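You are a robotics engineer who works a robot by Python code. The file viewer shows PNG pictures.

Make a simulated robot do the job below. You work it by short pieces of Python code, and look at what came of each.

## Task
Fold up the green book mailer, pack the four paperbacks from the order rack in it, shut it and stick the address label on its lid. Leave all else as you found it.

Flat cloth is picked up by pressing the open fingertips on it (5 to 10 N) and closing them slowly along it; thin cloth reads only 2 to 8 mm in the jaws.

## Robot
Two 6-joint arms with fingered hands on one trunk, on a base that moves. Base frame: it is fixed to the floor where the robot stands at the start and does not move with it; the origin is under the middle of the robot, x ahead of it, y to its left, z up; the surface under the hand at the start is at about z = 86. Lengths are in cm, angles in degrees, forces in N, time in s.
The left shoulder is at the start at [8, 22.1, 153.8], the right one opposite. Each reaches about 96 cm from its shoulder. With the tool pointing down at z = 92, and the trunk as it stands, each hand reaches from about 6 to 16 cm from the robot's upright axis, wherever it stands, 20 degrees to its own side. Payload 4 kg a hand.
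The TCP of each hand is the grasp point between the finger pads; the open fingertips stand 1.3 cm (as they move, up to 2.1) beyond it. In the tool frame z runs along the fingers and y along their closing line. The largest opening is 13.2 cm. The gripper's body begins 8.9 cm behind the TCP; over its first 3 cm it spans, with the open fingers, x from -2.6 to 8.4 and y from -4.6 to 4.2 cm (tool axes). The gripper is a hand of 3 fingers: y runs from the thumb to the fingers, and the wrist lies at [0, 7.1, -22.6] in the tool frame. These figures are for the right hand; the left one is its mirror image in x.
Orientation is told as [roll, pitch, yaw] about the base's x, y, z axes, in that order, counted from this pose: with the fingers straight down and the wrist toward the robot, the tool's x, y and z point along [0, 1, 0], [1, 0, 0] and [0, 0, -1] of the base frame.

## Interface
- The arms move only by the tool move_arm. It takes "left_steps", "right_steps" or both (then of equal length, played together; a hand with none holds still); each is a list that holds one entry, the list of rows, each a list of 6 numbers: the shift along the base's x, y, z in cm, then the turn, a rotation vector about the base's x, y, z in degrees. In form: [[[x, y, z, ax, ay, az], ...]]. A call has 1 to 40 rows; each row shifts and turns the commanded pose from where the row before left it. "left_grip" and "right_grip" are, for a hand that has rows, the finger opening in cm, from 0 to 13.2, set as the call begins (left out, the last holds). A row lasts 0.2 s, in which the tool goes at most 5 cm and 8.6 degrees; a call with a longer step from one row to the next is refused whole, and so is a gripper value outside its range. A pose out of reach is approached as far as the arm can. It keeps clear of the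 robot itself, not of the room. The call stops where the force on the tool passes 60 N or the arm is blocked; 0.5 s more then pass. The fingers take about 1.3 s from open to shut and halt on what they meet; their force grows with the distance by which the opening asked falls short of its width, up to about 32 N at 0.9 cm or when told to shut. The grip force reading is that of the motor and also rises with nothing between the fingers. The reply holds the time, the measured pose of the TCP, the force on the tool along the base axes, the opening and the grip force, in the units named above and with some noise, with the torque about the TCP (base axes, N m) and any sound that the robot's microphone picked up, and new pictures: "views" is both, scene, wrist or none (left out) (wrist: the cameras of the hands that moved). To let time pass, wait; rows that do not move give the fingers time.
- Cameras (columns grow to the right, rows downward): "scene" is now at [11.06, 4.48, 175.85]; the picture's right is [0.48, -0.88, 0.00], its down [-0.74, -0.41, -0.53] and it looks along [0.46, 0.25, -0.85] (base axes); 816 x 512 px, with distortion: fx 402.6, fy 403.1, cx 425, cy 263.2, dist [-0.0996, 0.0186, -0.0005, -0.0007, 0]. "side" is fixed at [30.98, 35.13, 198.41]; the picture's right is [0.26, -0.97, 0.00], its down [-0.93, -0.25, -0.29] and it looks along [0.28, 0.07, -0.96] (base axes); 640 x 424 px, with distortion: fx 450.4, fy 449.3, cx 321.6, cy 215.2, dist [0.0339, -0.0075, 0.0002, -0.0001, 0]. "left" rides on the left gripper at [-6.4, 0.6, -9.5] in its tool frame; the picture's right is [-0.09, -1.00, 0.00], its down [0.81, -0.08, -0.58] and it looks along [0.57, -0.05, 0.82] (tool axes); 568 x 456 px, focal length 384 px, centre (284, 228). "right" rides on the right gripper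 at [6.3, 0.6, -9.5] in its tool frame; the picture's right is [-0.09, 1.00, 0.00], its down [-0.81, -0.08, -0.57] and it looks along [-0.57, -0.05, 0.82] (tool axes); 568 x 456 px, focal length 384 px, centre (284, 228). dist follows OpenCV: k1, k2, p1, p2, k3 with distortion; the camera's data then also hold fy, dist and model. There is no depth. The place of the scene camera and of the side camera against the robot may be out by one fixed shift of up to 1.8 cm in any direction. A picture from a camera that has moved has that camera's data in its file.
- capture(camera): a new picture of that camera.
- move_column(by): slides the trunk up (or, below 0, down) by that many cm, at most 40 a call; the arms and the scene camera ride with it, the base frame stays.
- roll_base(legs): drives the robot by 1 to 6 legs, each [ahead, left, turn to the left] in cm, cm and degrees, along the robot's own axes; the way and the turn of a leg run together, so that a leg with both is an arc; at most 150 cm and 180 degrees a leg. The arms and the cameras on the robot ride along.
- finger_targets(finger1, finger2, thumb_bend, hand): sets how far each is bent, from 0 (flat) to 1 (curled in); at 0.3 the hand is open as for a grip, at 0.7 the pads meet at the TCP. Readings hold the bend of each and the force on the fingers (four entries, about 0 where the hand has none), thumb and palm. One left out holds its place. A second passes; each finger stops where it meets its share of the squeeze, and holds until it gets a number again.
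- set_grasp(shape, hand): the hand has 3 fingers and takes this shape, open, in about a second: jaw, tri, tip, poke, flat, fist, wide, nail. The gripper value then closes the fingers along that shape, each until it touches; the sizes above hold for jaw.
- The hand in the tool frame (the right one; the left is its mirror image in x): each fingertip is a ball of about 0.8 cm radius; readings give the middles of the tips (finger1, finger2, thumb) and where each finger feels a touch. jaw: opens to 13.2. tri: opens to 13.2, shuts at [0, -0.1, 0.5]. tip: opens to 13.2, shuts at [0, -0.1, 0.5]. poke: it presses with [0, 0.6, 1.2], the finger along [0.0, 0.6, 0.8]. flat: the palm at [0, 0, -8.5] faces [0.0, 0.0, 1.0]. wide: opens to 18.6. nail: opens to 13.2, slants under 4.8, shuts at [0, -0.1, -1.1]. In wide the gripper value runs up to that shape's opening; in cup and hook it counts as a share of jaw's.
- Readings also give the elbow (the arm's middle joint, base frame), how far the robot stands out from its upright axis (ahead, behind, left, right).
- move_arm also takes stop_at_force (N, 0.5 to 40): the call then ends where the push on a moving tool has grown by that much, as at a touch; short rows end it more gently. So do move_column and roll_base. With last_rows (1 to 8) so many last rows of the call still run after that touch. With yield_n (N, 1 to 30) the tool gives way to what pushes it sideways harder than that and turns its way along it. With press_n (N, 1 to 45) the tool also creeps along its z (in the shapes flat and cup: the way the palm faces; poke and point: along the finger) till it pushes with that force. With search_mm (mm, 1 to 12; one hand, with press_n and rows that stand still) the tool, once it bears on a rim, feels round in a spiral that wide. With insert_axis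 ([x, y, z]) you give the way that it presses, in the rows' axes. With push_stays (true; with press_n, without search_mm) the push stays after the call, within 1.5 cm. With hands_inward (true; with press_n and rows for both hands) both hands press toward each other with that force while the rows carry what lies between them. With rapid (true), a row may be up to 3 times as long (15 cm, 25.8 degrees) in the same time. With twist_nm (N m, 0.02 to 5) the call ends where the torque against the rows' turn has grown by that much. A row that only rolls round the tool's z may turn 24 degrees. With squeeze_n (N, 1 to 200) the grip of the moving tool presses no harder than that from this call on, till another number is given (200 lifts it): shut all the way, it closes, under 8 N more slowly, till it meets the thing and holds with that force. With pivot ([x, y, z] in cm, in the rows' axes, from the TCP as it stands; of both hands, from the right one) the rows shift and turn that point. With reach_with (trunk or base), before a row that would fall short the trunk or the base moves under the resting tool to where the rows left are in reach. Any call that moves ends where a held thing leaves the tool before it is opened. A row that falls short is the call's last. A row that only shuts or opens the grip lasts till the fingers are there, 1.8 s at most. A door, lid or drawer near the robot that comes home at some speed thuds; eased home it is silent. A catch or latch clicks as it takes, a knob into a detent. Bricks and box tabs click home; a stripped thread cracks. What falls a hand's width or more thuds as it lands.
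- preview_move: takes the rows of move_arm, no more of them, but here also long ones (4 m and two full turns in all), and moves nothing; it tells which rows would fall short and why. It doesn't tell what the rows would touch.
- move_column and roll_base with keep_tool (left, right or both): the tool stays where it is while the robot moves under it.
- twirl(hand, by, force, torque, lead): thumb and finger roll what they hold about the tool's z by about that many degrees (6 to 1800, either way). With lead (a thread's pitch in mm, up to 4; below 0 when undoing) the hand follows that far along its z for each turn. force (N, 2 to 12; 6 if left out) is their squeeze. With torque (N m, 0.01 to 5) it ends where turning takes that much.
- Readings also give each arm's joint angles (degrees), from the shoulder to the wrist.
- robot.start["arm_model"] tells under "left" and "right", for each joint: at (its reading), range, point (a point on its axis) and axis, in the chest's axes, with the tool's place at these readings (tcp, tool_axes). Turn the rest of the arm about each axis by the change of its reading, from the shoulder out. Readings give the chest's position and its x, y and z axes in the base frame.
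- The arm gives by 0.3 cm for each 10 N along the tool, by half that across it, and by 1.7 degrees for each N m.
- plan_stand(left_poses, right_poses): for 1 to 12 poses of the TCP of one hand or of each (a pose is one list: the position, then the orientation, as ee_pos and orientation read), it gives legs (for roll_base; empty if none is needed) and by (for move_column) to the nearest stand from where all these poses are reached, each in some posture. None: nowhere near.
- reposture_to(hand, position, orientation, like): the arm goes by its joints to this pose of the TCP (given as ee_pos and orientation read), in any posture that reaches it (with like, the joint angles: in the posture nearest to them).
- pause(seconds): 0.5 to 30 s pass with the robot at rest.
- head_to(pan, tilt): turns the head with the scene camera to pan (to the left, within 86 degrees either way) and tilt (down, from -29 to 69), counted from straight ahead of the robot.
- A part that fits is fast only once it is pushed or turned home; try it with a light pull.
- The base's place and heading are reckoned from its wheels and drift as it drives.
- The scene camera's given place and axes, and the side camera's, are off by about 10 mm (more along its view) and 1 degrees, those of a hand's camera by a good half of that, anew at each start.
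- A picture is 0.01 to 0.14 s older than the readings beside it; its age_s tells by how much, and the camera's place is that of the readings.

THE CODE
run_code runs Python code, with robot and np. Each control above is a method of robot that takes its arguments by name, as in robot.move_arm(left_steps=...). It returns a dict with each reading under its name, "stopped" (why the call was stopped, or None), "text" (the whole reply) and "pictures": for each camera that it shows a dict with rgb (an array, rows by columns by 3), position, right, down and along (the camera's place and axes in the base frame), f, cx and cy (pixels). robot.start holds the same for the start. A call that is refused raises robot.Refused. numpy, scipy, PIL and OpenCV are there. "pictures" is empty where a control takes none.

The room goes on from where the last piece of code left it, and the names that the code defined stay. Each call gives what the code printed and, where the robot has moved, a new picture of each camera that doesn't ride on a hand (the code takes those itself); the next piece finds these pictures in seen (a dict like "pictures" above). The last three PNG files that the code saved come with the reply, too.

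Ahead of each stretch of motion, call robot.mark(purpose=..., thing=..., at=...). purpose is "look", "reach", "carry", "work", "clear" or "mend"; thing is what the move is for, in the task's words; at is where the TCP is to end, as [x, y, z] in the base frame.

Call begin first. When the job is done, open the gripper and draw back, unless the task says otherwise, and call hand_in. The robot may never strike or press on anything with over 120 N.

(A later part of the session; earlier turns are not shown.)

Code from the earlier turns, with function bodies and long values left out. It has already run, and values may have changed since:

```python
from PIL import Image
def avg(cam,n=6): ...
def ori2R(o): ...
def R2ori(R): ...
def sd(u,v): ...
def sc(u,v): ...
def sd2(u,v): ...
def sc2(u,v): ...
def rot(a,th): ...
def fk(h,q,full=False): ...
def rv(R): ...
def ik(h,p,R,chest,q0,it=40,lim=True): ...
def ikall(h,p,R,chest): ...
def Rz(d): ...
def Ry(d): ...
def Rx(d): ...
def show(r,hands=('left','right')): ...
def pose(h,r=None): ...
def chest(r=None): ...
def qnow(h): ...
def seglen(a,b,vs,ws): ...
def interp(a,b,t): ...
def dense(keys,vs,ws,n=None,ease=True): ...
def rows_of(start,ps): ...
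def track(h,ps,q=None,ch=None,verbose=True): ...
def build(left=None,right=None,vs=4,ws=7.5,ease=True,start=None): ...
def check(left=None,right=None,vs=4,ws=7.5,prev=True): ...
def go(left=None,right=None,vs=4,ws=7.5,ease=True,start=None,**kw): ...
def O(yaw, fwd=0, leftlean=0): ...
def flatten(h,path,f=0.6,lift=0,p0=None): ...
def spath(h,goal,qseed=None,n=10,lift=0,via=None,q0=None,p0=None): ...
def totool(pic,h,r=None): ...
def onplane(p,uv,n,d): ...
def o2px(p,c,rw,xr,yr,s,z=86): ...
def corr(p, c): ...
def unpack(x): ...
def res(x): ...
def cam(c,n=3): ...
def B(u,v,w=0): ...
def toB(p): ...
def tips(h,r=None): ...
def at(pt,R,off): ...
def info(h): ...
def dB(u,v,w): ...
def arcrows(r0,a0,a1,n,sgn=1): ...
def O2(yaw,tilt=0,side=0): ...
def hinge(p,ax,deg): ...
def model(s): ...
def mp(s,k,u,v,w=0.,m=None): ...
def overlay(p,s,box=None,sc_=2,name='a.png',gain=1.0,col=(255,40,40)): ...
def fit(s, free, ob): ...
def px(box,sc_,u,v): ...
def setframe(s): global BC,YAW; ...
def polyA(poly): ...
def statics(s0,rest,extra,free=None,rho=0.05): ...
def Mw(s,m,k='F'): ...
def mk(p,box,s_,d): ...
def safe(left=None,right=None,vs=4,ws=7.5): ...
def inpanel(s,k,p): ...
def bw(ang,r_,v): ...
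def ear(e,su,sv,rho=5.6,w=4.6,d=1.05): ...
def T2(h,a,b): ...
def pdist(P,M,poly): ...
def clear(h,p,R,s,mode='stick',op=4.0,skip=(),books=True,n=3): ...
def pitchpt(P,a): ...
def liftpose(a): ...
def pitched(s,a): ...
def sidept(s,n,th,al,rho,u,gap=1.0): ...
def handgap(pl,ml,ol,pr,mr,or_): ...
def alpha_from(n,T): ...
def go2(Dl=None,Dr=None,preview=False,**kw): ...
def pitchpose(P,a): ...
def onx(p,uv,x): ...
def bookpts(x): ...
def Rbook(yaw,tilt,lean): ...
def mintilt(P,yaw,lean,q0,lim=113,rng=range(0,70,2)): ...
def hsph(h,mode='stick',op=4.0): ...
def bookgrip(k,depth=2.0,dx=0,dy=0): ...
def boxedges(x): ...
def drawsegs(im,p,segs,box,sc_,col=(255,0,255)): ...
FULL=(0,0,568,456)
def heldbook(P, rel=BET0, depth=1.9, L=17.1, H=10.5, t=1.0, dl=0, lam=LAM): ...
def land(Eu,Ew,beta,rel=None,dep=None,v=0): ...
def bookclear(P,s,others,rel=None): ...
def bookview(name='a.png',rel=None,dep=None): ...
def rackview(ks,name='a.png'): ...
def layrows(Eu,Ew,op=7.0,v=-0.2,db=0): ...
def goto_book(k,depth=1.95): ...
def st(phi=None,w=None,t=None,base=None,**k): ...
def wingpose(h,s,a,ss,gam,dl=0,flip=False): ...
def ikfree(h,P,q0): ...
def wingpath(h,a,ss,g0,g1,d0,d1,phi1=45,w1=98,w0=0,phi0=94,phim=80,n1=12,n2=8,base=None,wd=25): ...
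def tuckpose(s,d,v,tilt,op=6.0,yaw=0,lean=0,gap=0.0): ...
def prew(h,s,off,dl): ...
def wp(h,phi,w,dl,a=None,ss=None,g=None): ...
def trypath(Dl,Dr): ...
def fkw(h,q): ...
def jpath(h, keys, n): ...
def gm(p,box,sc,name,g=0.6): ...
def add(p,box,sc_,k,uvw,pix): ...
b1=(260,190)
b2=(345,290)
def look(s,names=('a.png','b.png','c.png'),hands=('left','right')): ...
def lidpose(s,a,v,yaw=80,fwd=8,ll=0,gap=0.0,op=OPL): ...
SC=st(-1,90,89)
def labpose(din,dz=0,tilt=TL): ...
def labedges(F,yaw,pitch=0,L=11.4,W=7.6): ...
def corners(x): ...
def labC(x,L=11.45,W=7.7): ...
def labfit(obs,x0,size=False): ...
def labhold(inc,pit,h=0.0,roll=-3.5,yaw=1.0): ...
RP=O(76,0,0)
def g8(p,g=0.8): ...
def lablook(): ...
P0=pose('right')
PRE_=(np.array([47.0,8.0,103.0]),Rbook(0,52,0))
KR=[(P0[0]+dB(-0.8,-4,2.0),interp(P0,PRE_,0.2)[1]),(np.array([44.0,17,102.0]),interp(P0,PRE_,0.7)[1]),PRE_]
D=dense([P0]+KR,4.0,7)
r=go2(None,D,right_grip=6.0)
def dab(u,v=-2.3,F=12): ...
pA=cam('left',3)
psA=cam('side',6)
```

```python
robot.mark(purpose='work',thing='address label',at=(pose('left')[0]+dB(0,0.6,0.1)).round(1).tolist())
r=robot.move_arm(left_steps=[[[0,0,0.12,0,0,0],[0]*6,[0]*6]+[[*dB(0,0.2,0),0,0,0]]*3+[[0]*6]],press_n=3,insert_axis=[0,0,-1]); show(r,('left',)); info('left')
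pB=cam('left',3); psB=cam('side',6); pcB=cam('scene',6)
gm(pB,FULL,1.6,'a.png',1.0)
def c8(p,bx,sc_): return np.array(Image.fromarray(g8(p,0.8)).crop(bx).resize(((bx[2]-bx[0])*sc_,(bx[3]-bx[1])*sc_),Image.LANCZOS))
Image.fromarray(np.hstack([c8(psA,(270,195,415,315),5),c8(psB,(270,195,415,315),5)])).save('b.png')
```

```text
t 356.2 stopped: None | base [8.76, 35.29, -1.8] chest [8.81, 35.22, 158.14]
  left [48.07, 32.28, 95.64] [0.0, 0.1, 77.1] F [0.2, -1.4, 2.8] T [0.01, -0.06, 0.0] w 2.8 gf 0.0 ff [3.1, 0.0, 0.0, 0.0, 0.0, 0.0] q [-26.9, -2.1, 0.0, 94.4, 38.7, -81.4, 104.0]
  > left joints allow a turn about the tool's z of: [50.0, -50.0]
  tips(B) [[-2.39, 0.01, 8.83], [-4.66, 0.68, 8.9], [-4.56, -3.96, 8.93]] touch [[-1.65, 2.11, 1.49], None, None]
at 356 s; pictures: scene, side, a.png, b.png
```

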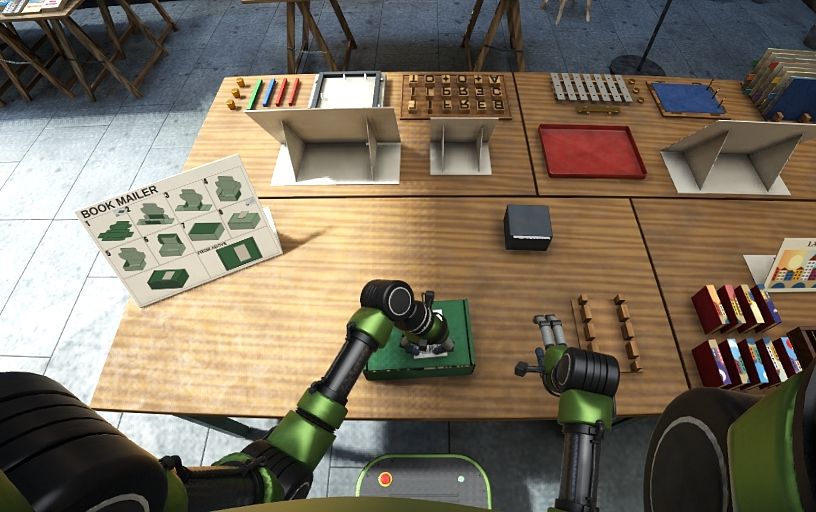

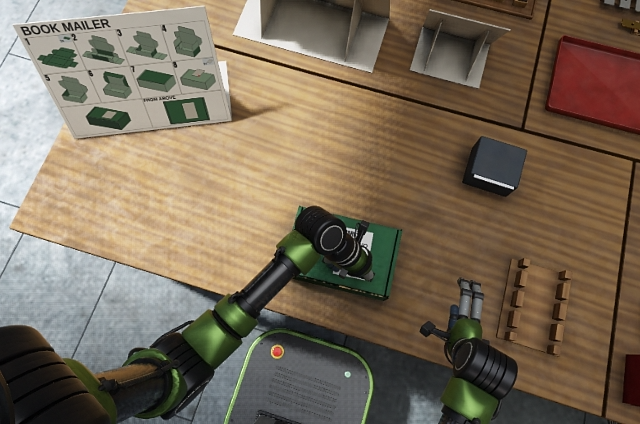

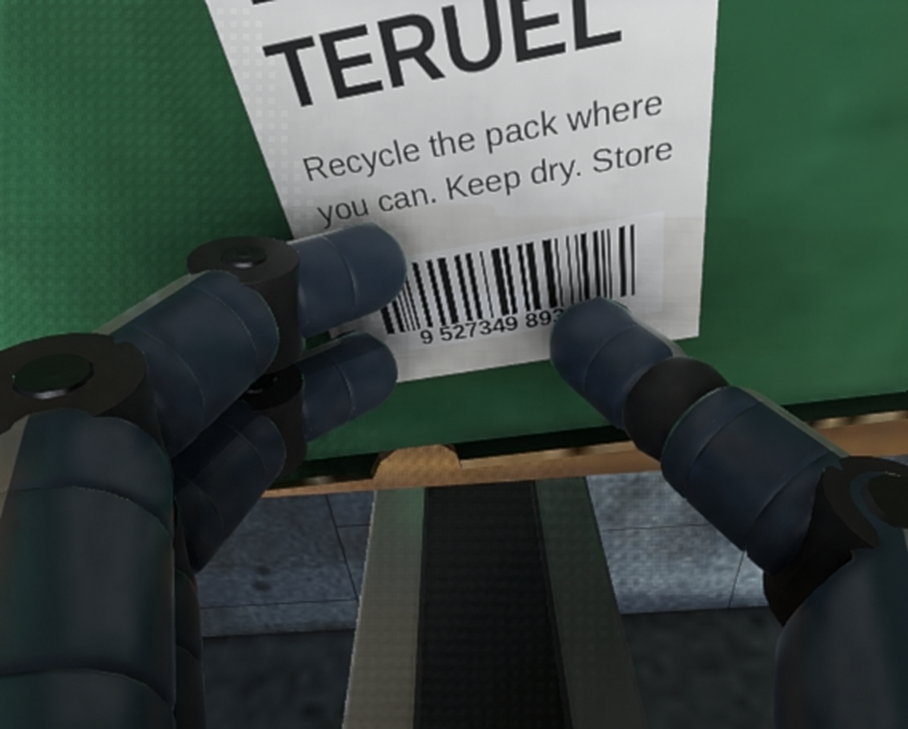

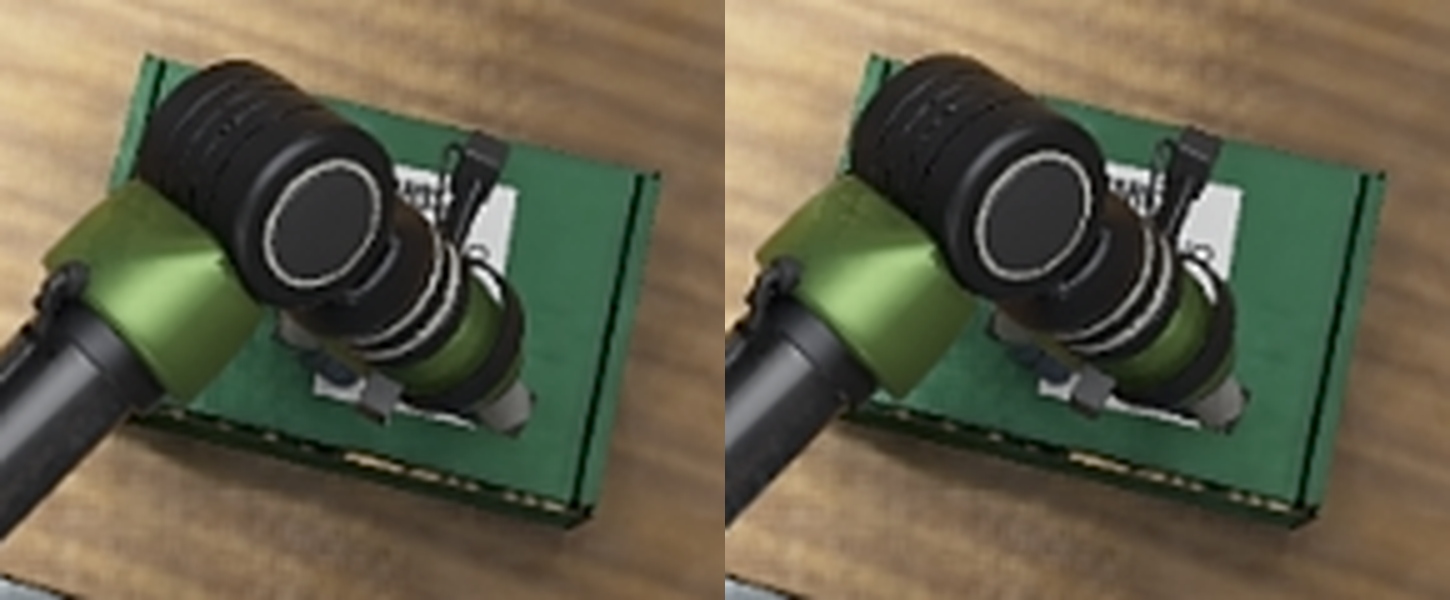

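```python
P0=pose('left')
PE=(np.array([46.0,60.0,104.0]),O(88,4,0))
KLf=[(P0[0]+dB(0,0.8,3.0),P0[1]),(B(-4.5,11,16),interp(P0,PE,0.5)[1]),PE]
D=dense([P0]+KLf,3.8,7)
print([clear('left',*P,SC,'jaw',min(6,2.8+i),books=False,n=1)[0] for i,P in enumerate(D)])
go2(D,None,preview=True)
robot.mark(purpose='clear',thing='book mailer',at=PE[0].round(1).tolist())
r=go2([D[0]]+D[1:],None,left_grip=6.0)
ps=cam('side',6); pc=cam('scene',6)
gm(ps,(260,190,420,320),7,'b.png',0.8); gm(pc,(345,290,490,400),8,'c.png',0.8)
a=Image.fromarray(robot.start['pictures']['side']['rgb']) if 'side' in robot.start.get('pictures',{}) else None
print(a)
if a: Image.fromarray(np.hstack([np.array(a),np.clip(ps['rgb'],0,255).astype(np.uint8)])).save('a.png')
```

```text
[('lid:fing', 1.7), ('lid:fing', 3.7), ('lid:fing', 4.7), ('bL:fing', 5.4), ('lid:thumb', 6.7), ('bL:thumb', 7.0), ('bL:thumb', 7.3), ('bL:thumb', 8.8), ('bL:thumb', 11.1), ('oL:thumb', 12.4)]
left n 10 maxerr 0.00 bad [] min [ -26.  -14.   97.   39. -113.   82.] max [ 23.  -2. 119.  42. -84. 105.] end [  23.  -13.  119.   42. -113.   82.] step 7.0
t 359.0 stopped: None | base [8.76, 35.29, -1.8] chest [8.78, 35.36, 158.26]
  left [45.87, 60.02, 103.91] [-3.5, -0.1, 88.9] F [0.2, -1.3, -0.8] T [0.02, 0.02, -0.02] w 6.02 gf 0.1 ff [0.1, 0.0, 0.0, 0.0, 0.1, 0.0] q [22.7, -13.7, 0.0, 119.2, 41.9, -113.1, 81.5]
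  > left joints allow a turn about the tool's z of: [0.0, -90.0]
<PIL.Image.Image image mode=RGB size=640x424 at 0x7FAB95FE1090>
at 359 s; pictures: scene, side, b.png, c.png, a.png
```

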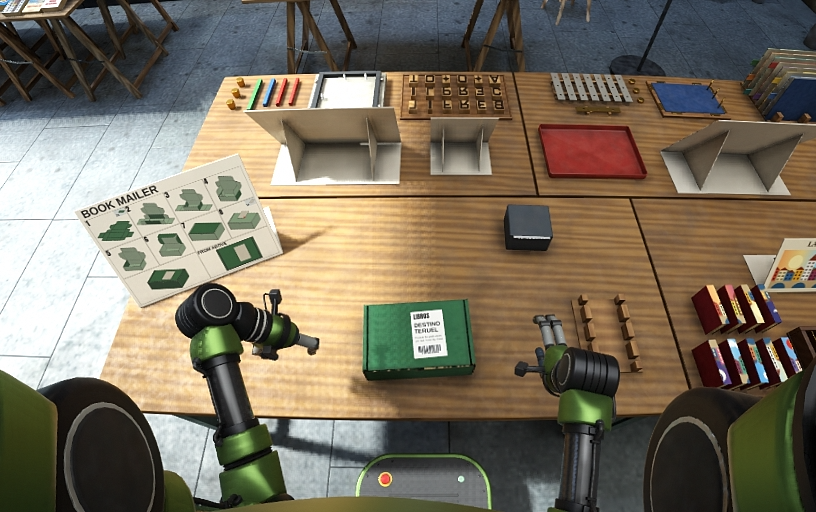

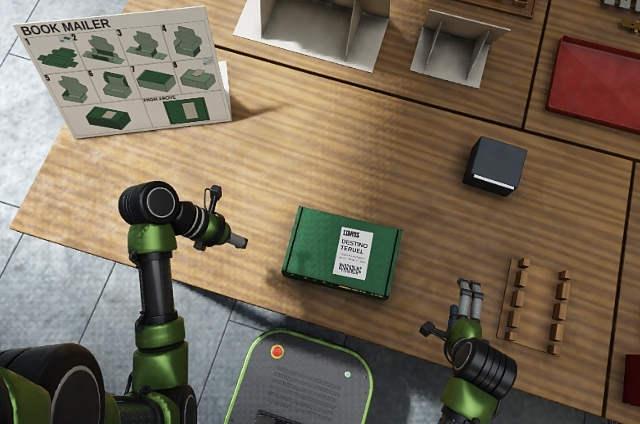

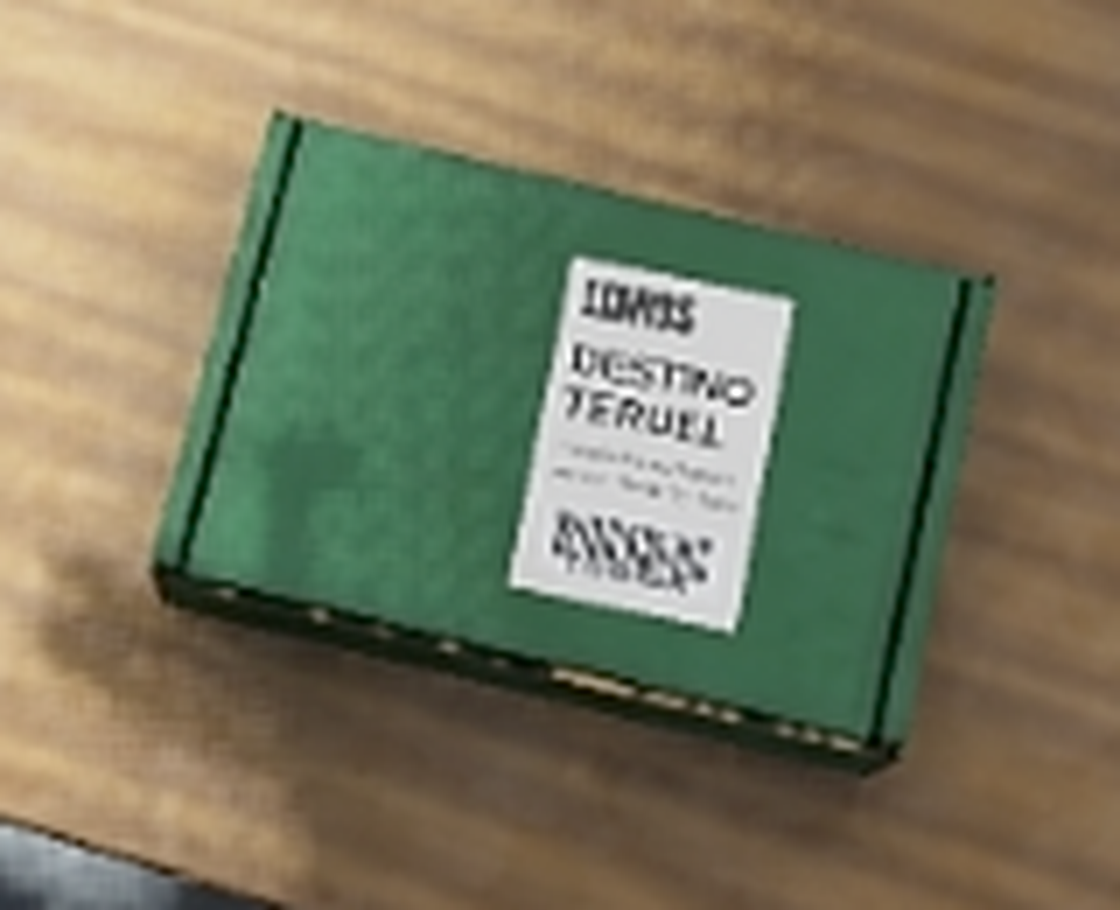

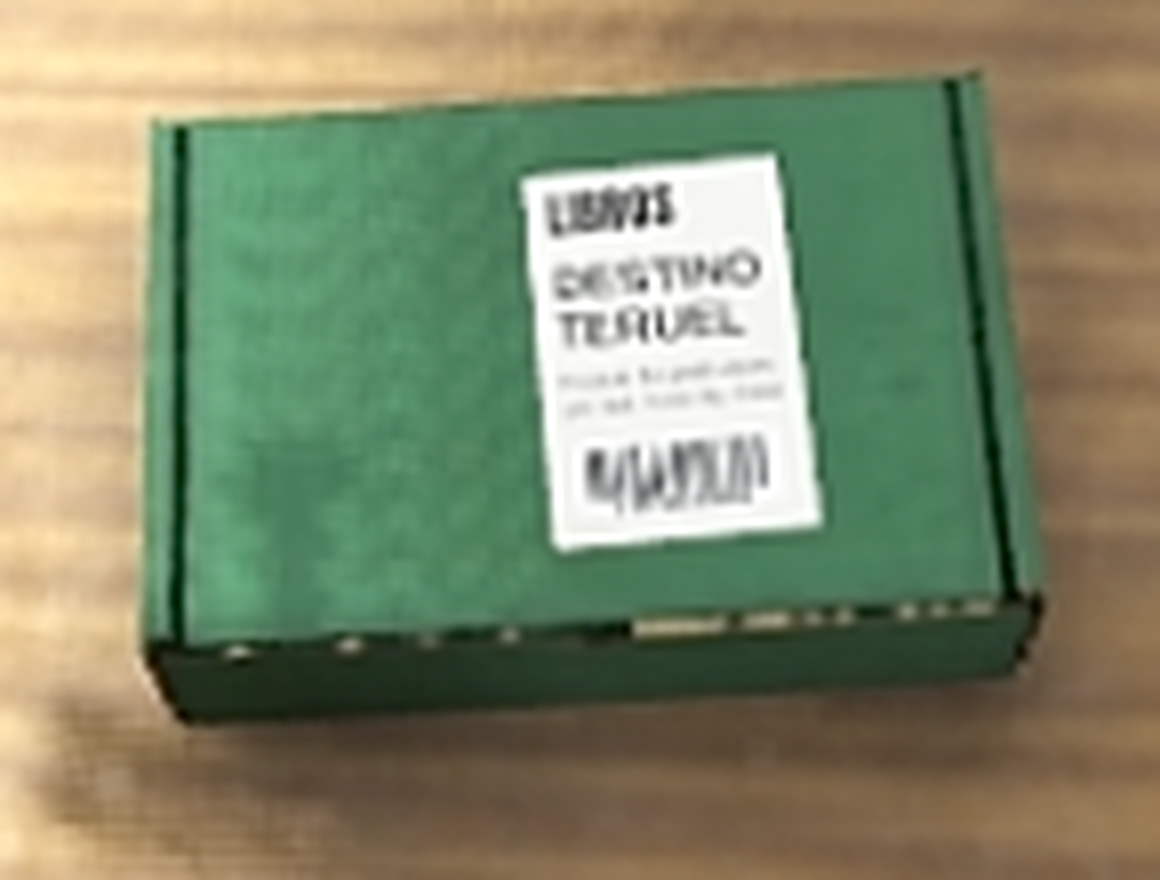

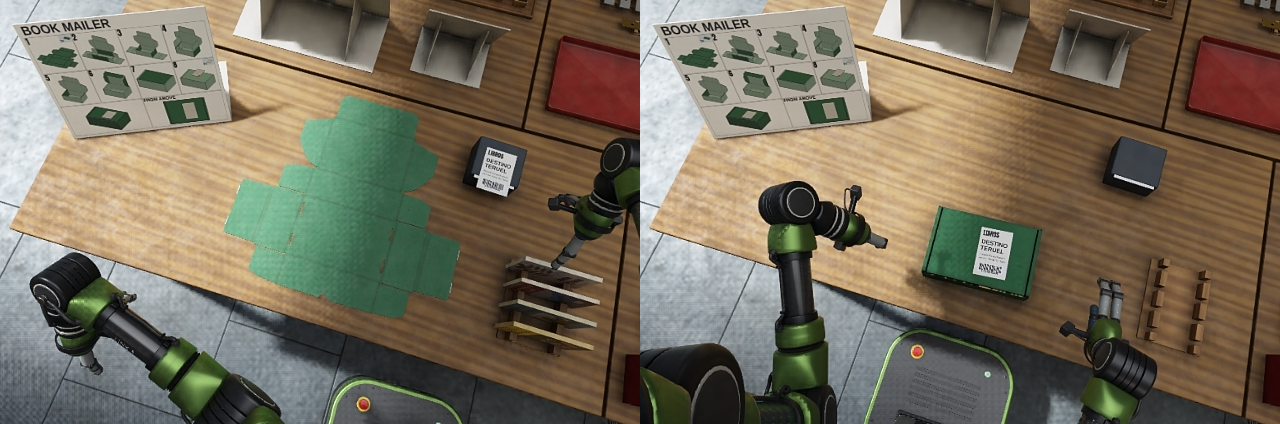

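```python
r=robot.pause(seconds=4); show(r)
ps2=cam('side',6); pc2=cam('scene',6)
for a,b,bx in ((ps,ps2,(270,195,415,315)),(pc,pc2,(355,292,482,388))):
    A=np.float32(a['rgb'])[bx[1]:bx[3],bx[0]:bx[2]].mean(2); Bq=np.float32(b['rgb'])[bx[1]:bx[3],bx[0]:bx[2]].mean(2)
    print('change: mean %.2f max %.1f'%(np.abs(A-Bq).mean(),np.abs(A-Bq).max()))
X=labfit([(ps,b1,7,1,{'BL':(572,255),'BR':(795,299),'FL':(508,586),'FR':(735,634)}),(pc,b2,8,1,{'BL':(521,177),'BR':(777,153),'FL':(556,551),'FR':(823,524)})],[46.3,31.7,94.3,2,0,0])
gm(pc2,(345,290,490,400),7,'c.png',0.8)
```

```text
t 363.0 stopped: None | base [8.76, 35.29, -1.8] chest [8.78, 35.37, 158.26]
  left [45.9, 60.02, 103.91] [-3.5, -0.2, 88.9] F [0.2, 1.3, -0.2] T [-0.01, -0.01, 0.01] w 6.02 gf 0.1 ff [0.0, 0.0, 0.0, 0.0, 0.0, 0.0] q [22.7, -13.7, 0.0, 119.2, 41.8, -113.0, 81.5]
  right [46.89, 8.19, 103.16] [0.0, -52.2, 0.4] F [-0.9, 0.7, 0.4] T [0.03, -0.01, -0.01] w 5.94 gf 0.0 ff [0.0, 0.0, 0.0, 0.1, 0.0, 0.1] q [13.3, -31.2, 0.0, 124.9, 3.3, -82.1, -16.0]
change: mean 0.79 max 15.3
change: mean 1.35 max 45.0
[46.46 31.32 94.11  3.34 -3.06  0.32] [0.  0.  0.  0.1 0.2 0.  0.1 0.2 0.1 0.1 0.  0.  0.1 0.  0.2 0.1]
{'FL': [-5.8, 1.2, 7.83], 'FR': [-5.51, -6.5, 7.79], 'BR': [5.92, -6.06, 8.4], 'BL': [5.62, 1.63, 8.44]}
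at 363 s; pictures: scene, side, c.png
```

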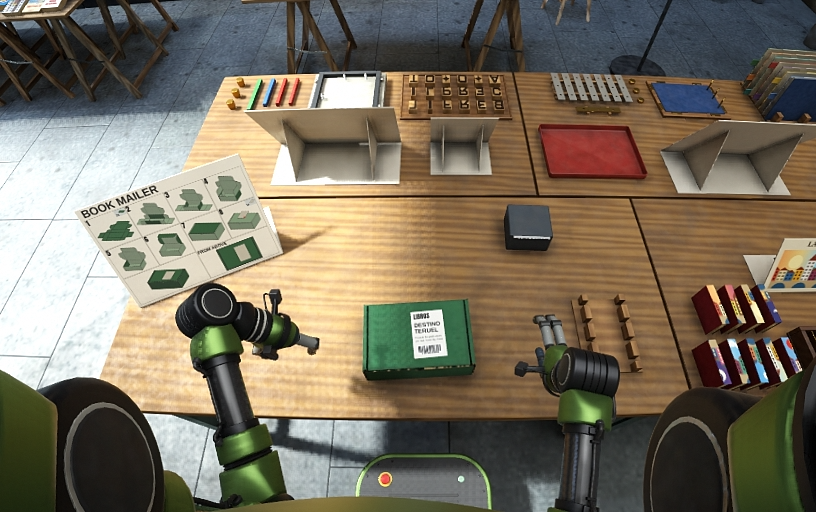

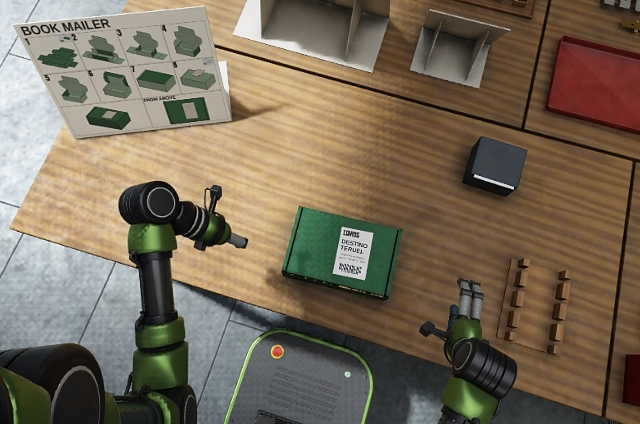

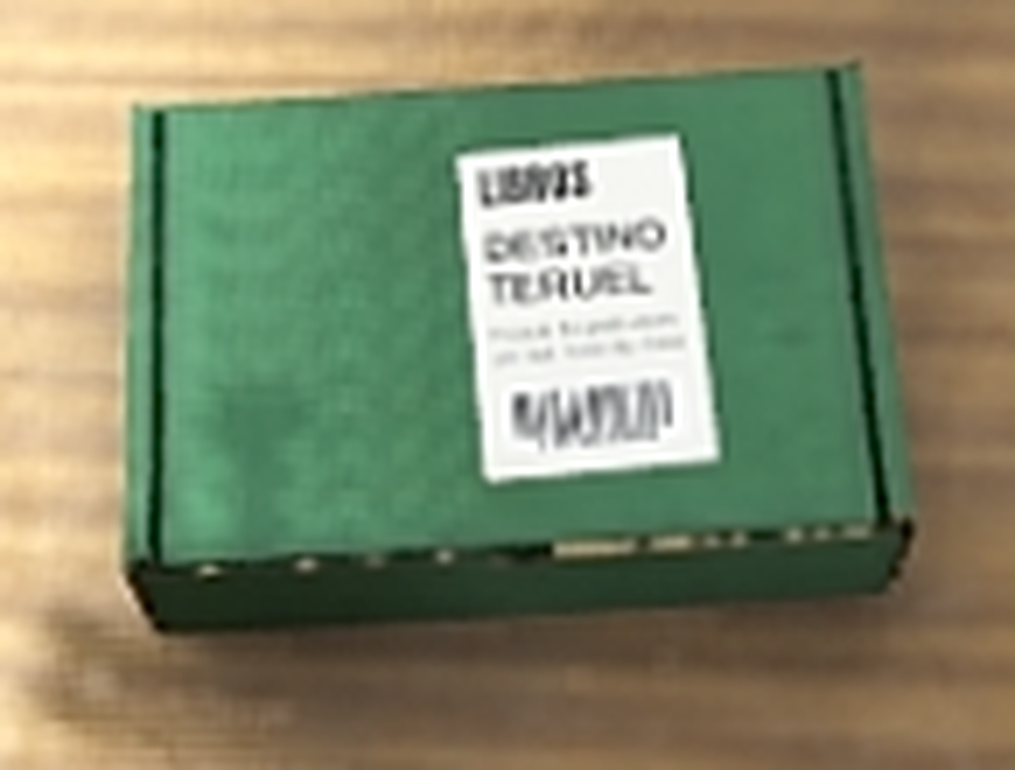

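Request:
hand_in()

```text
Handed in.
```

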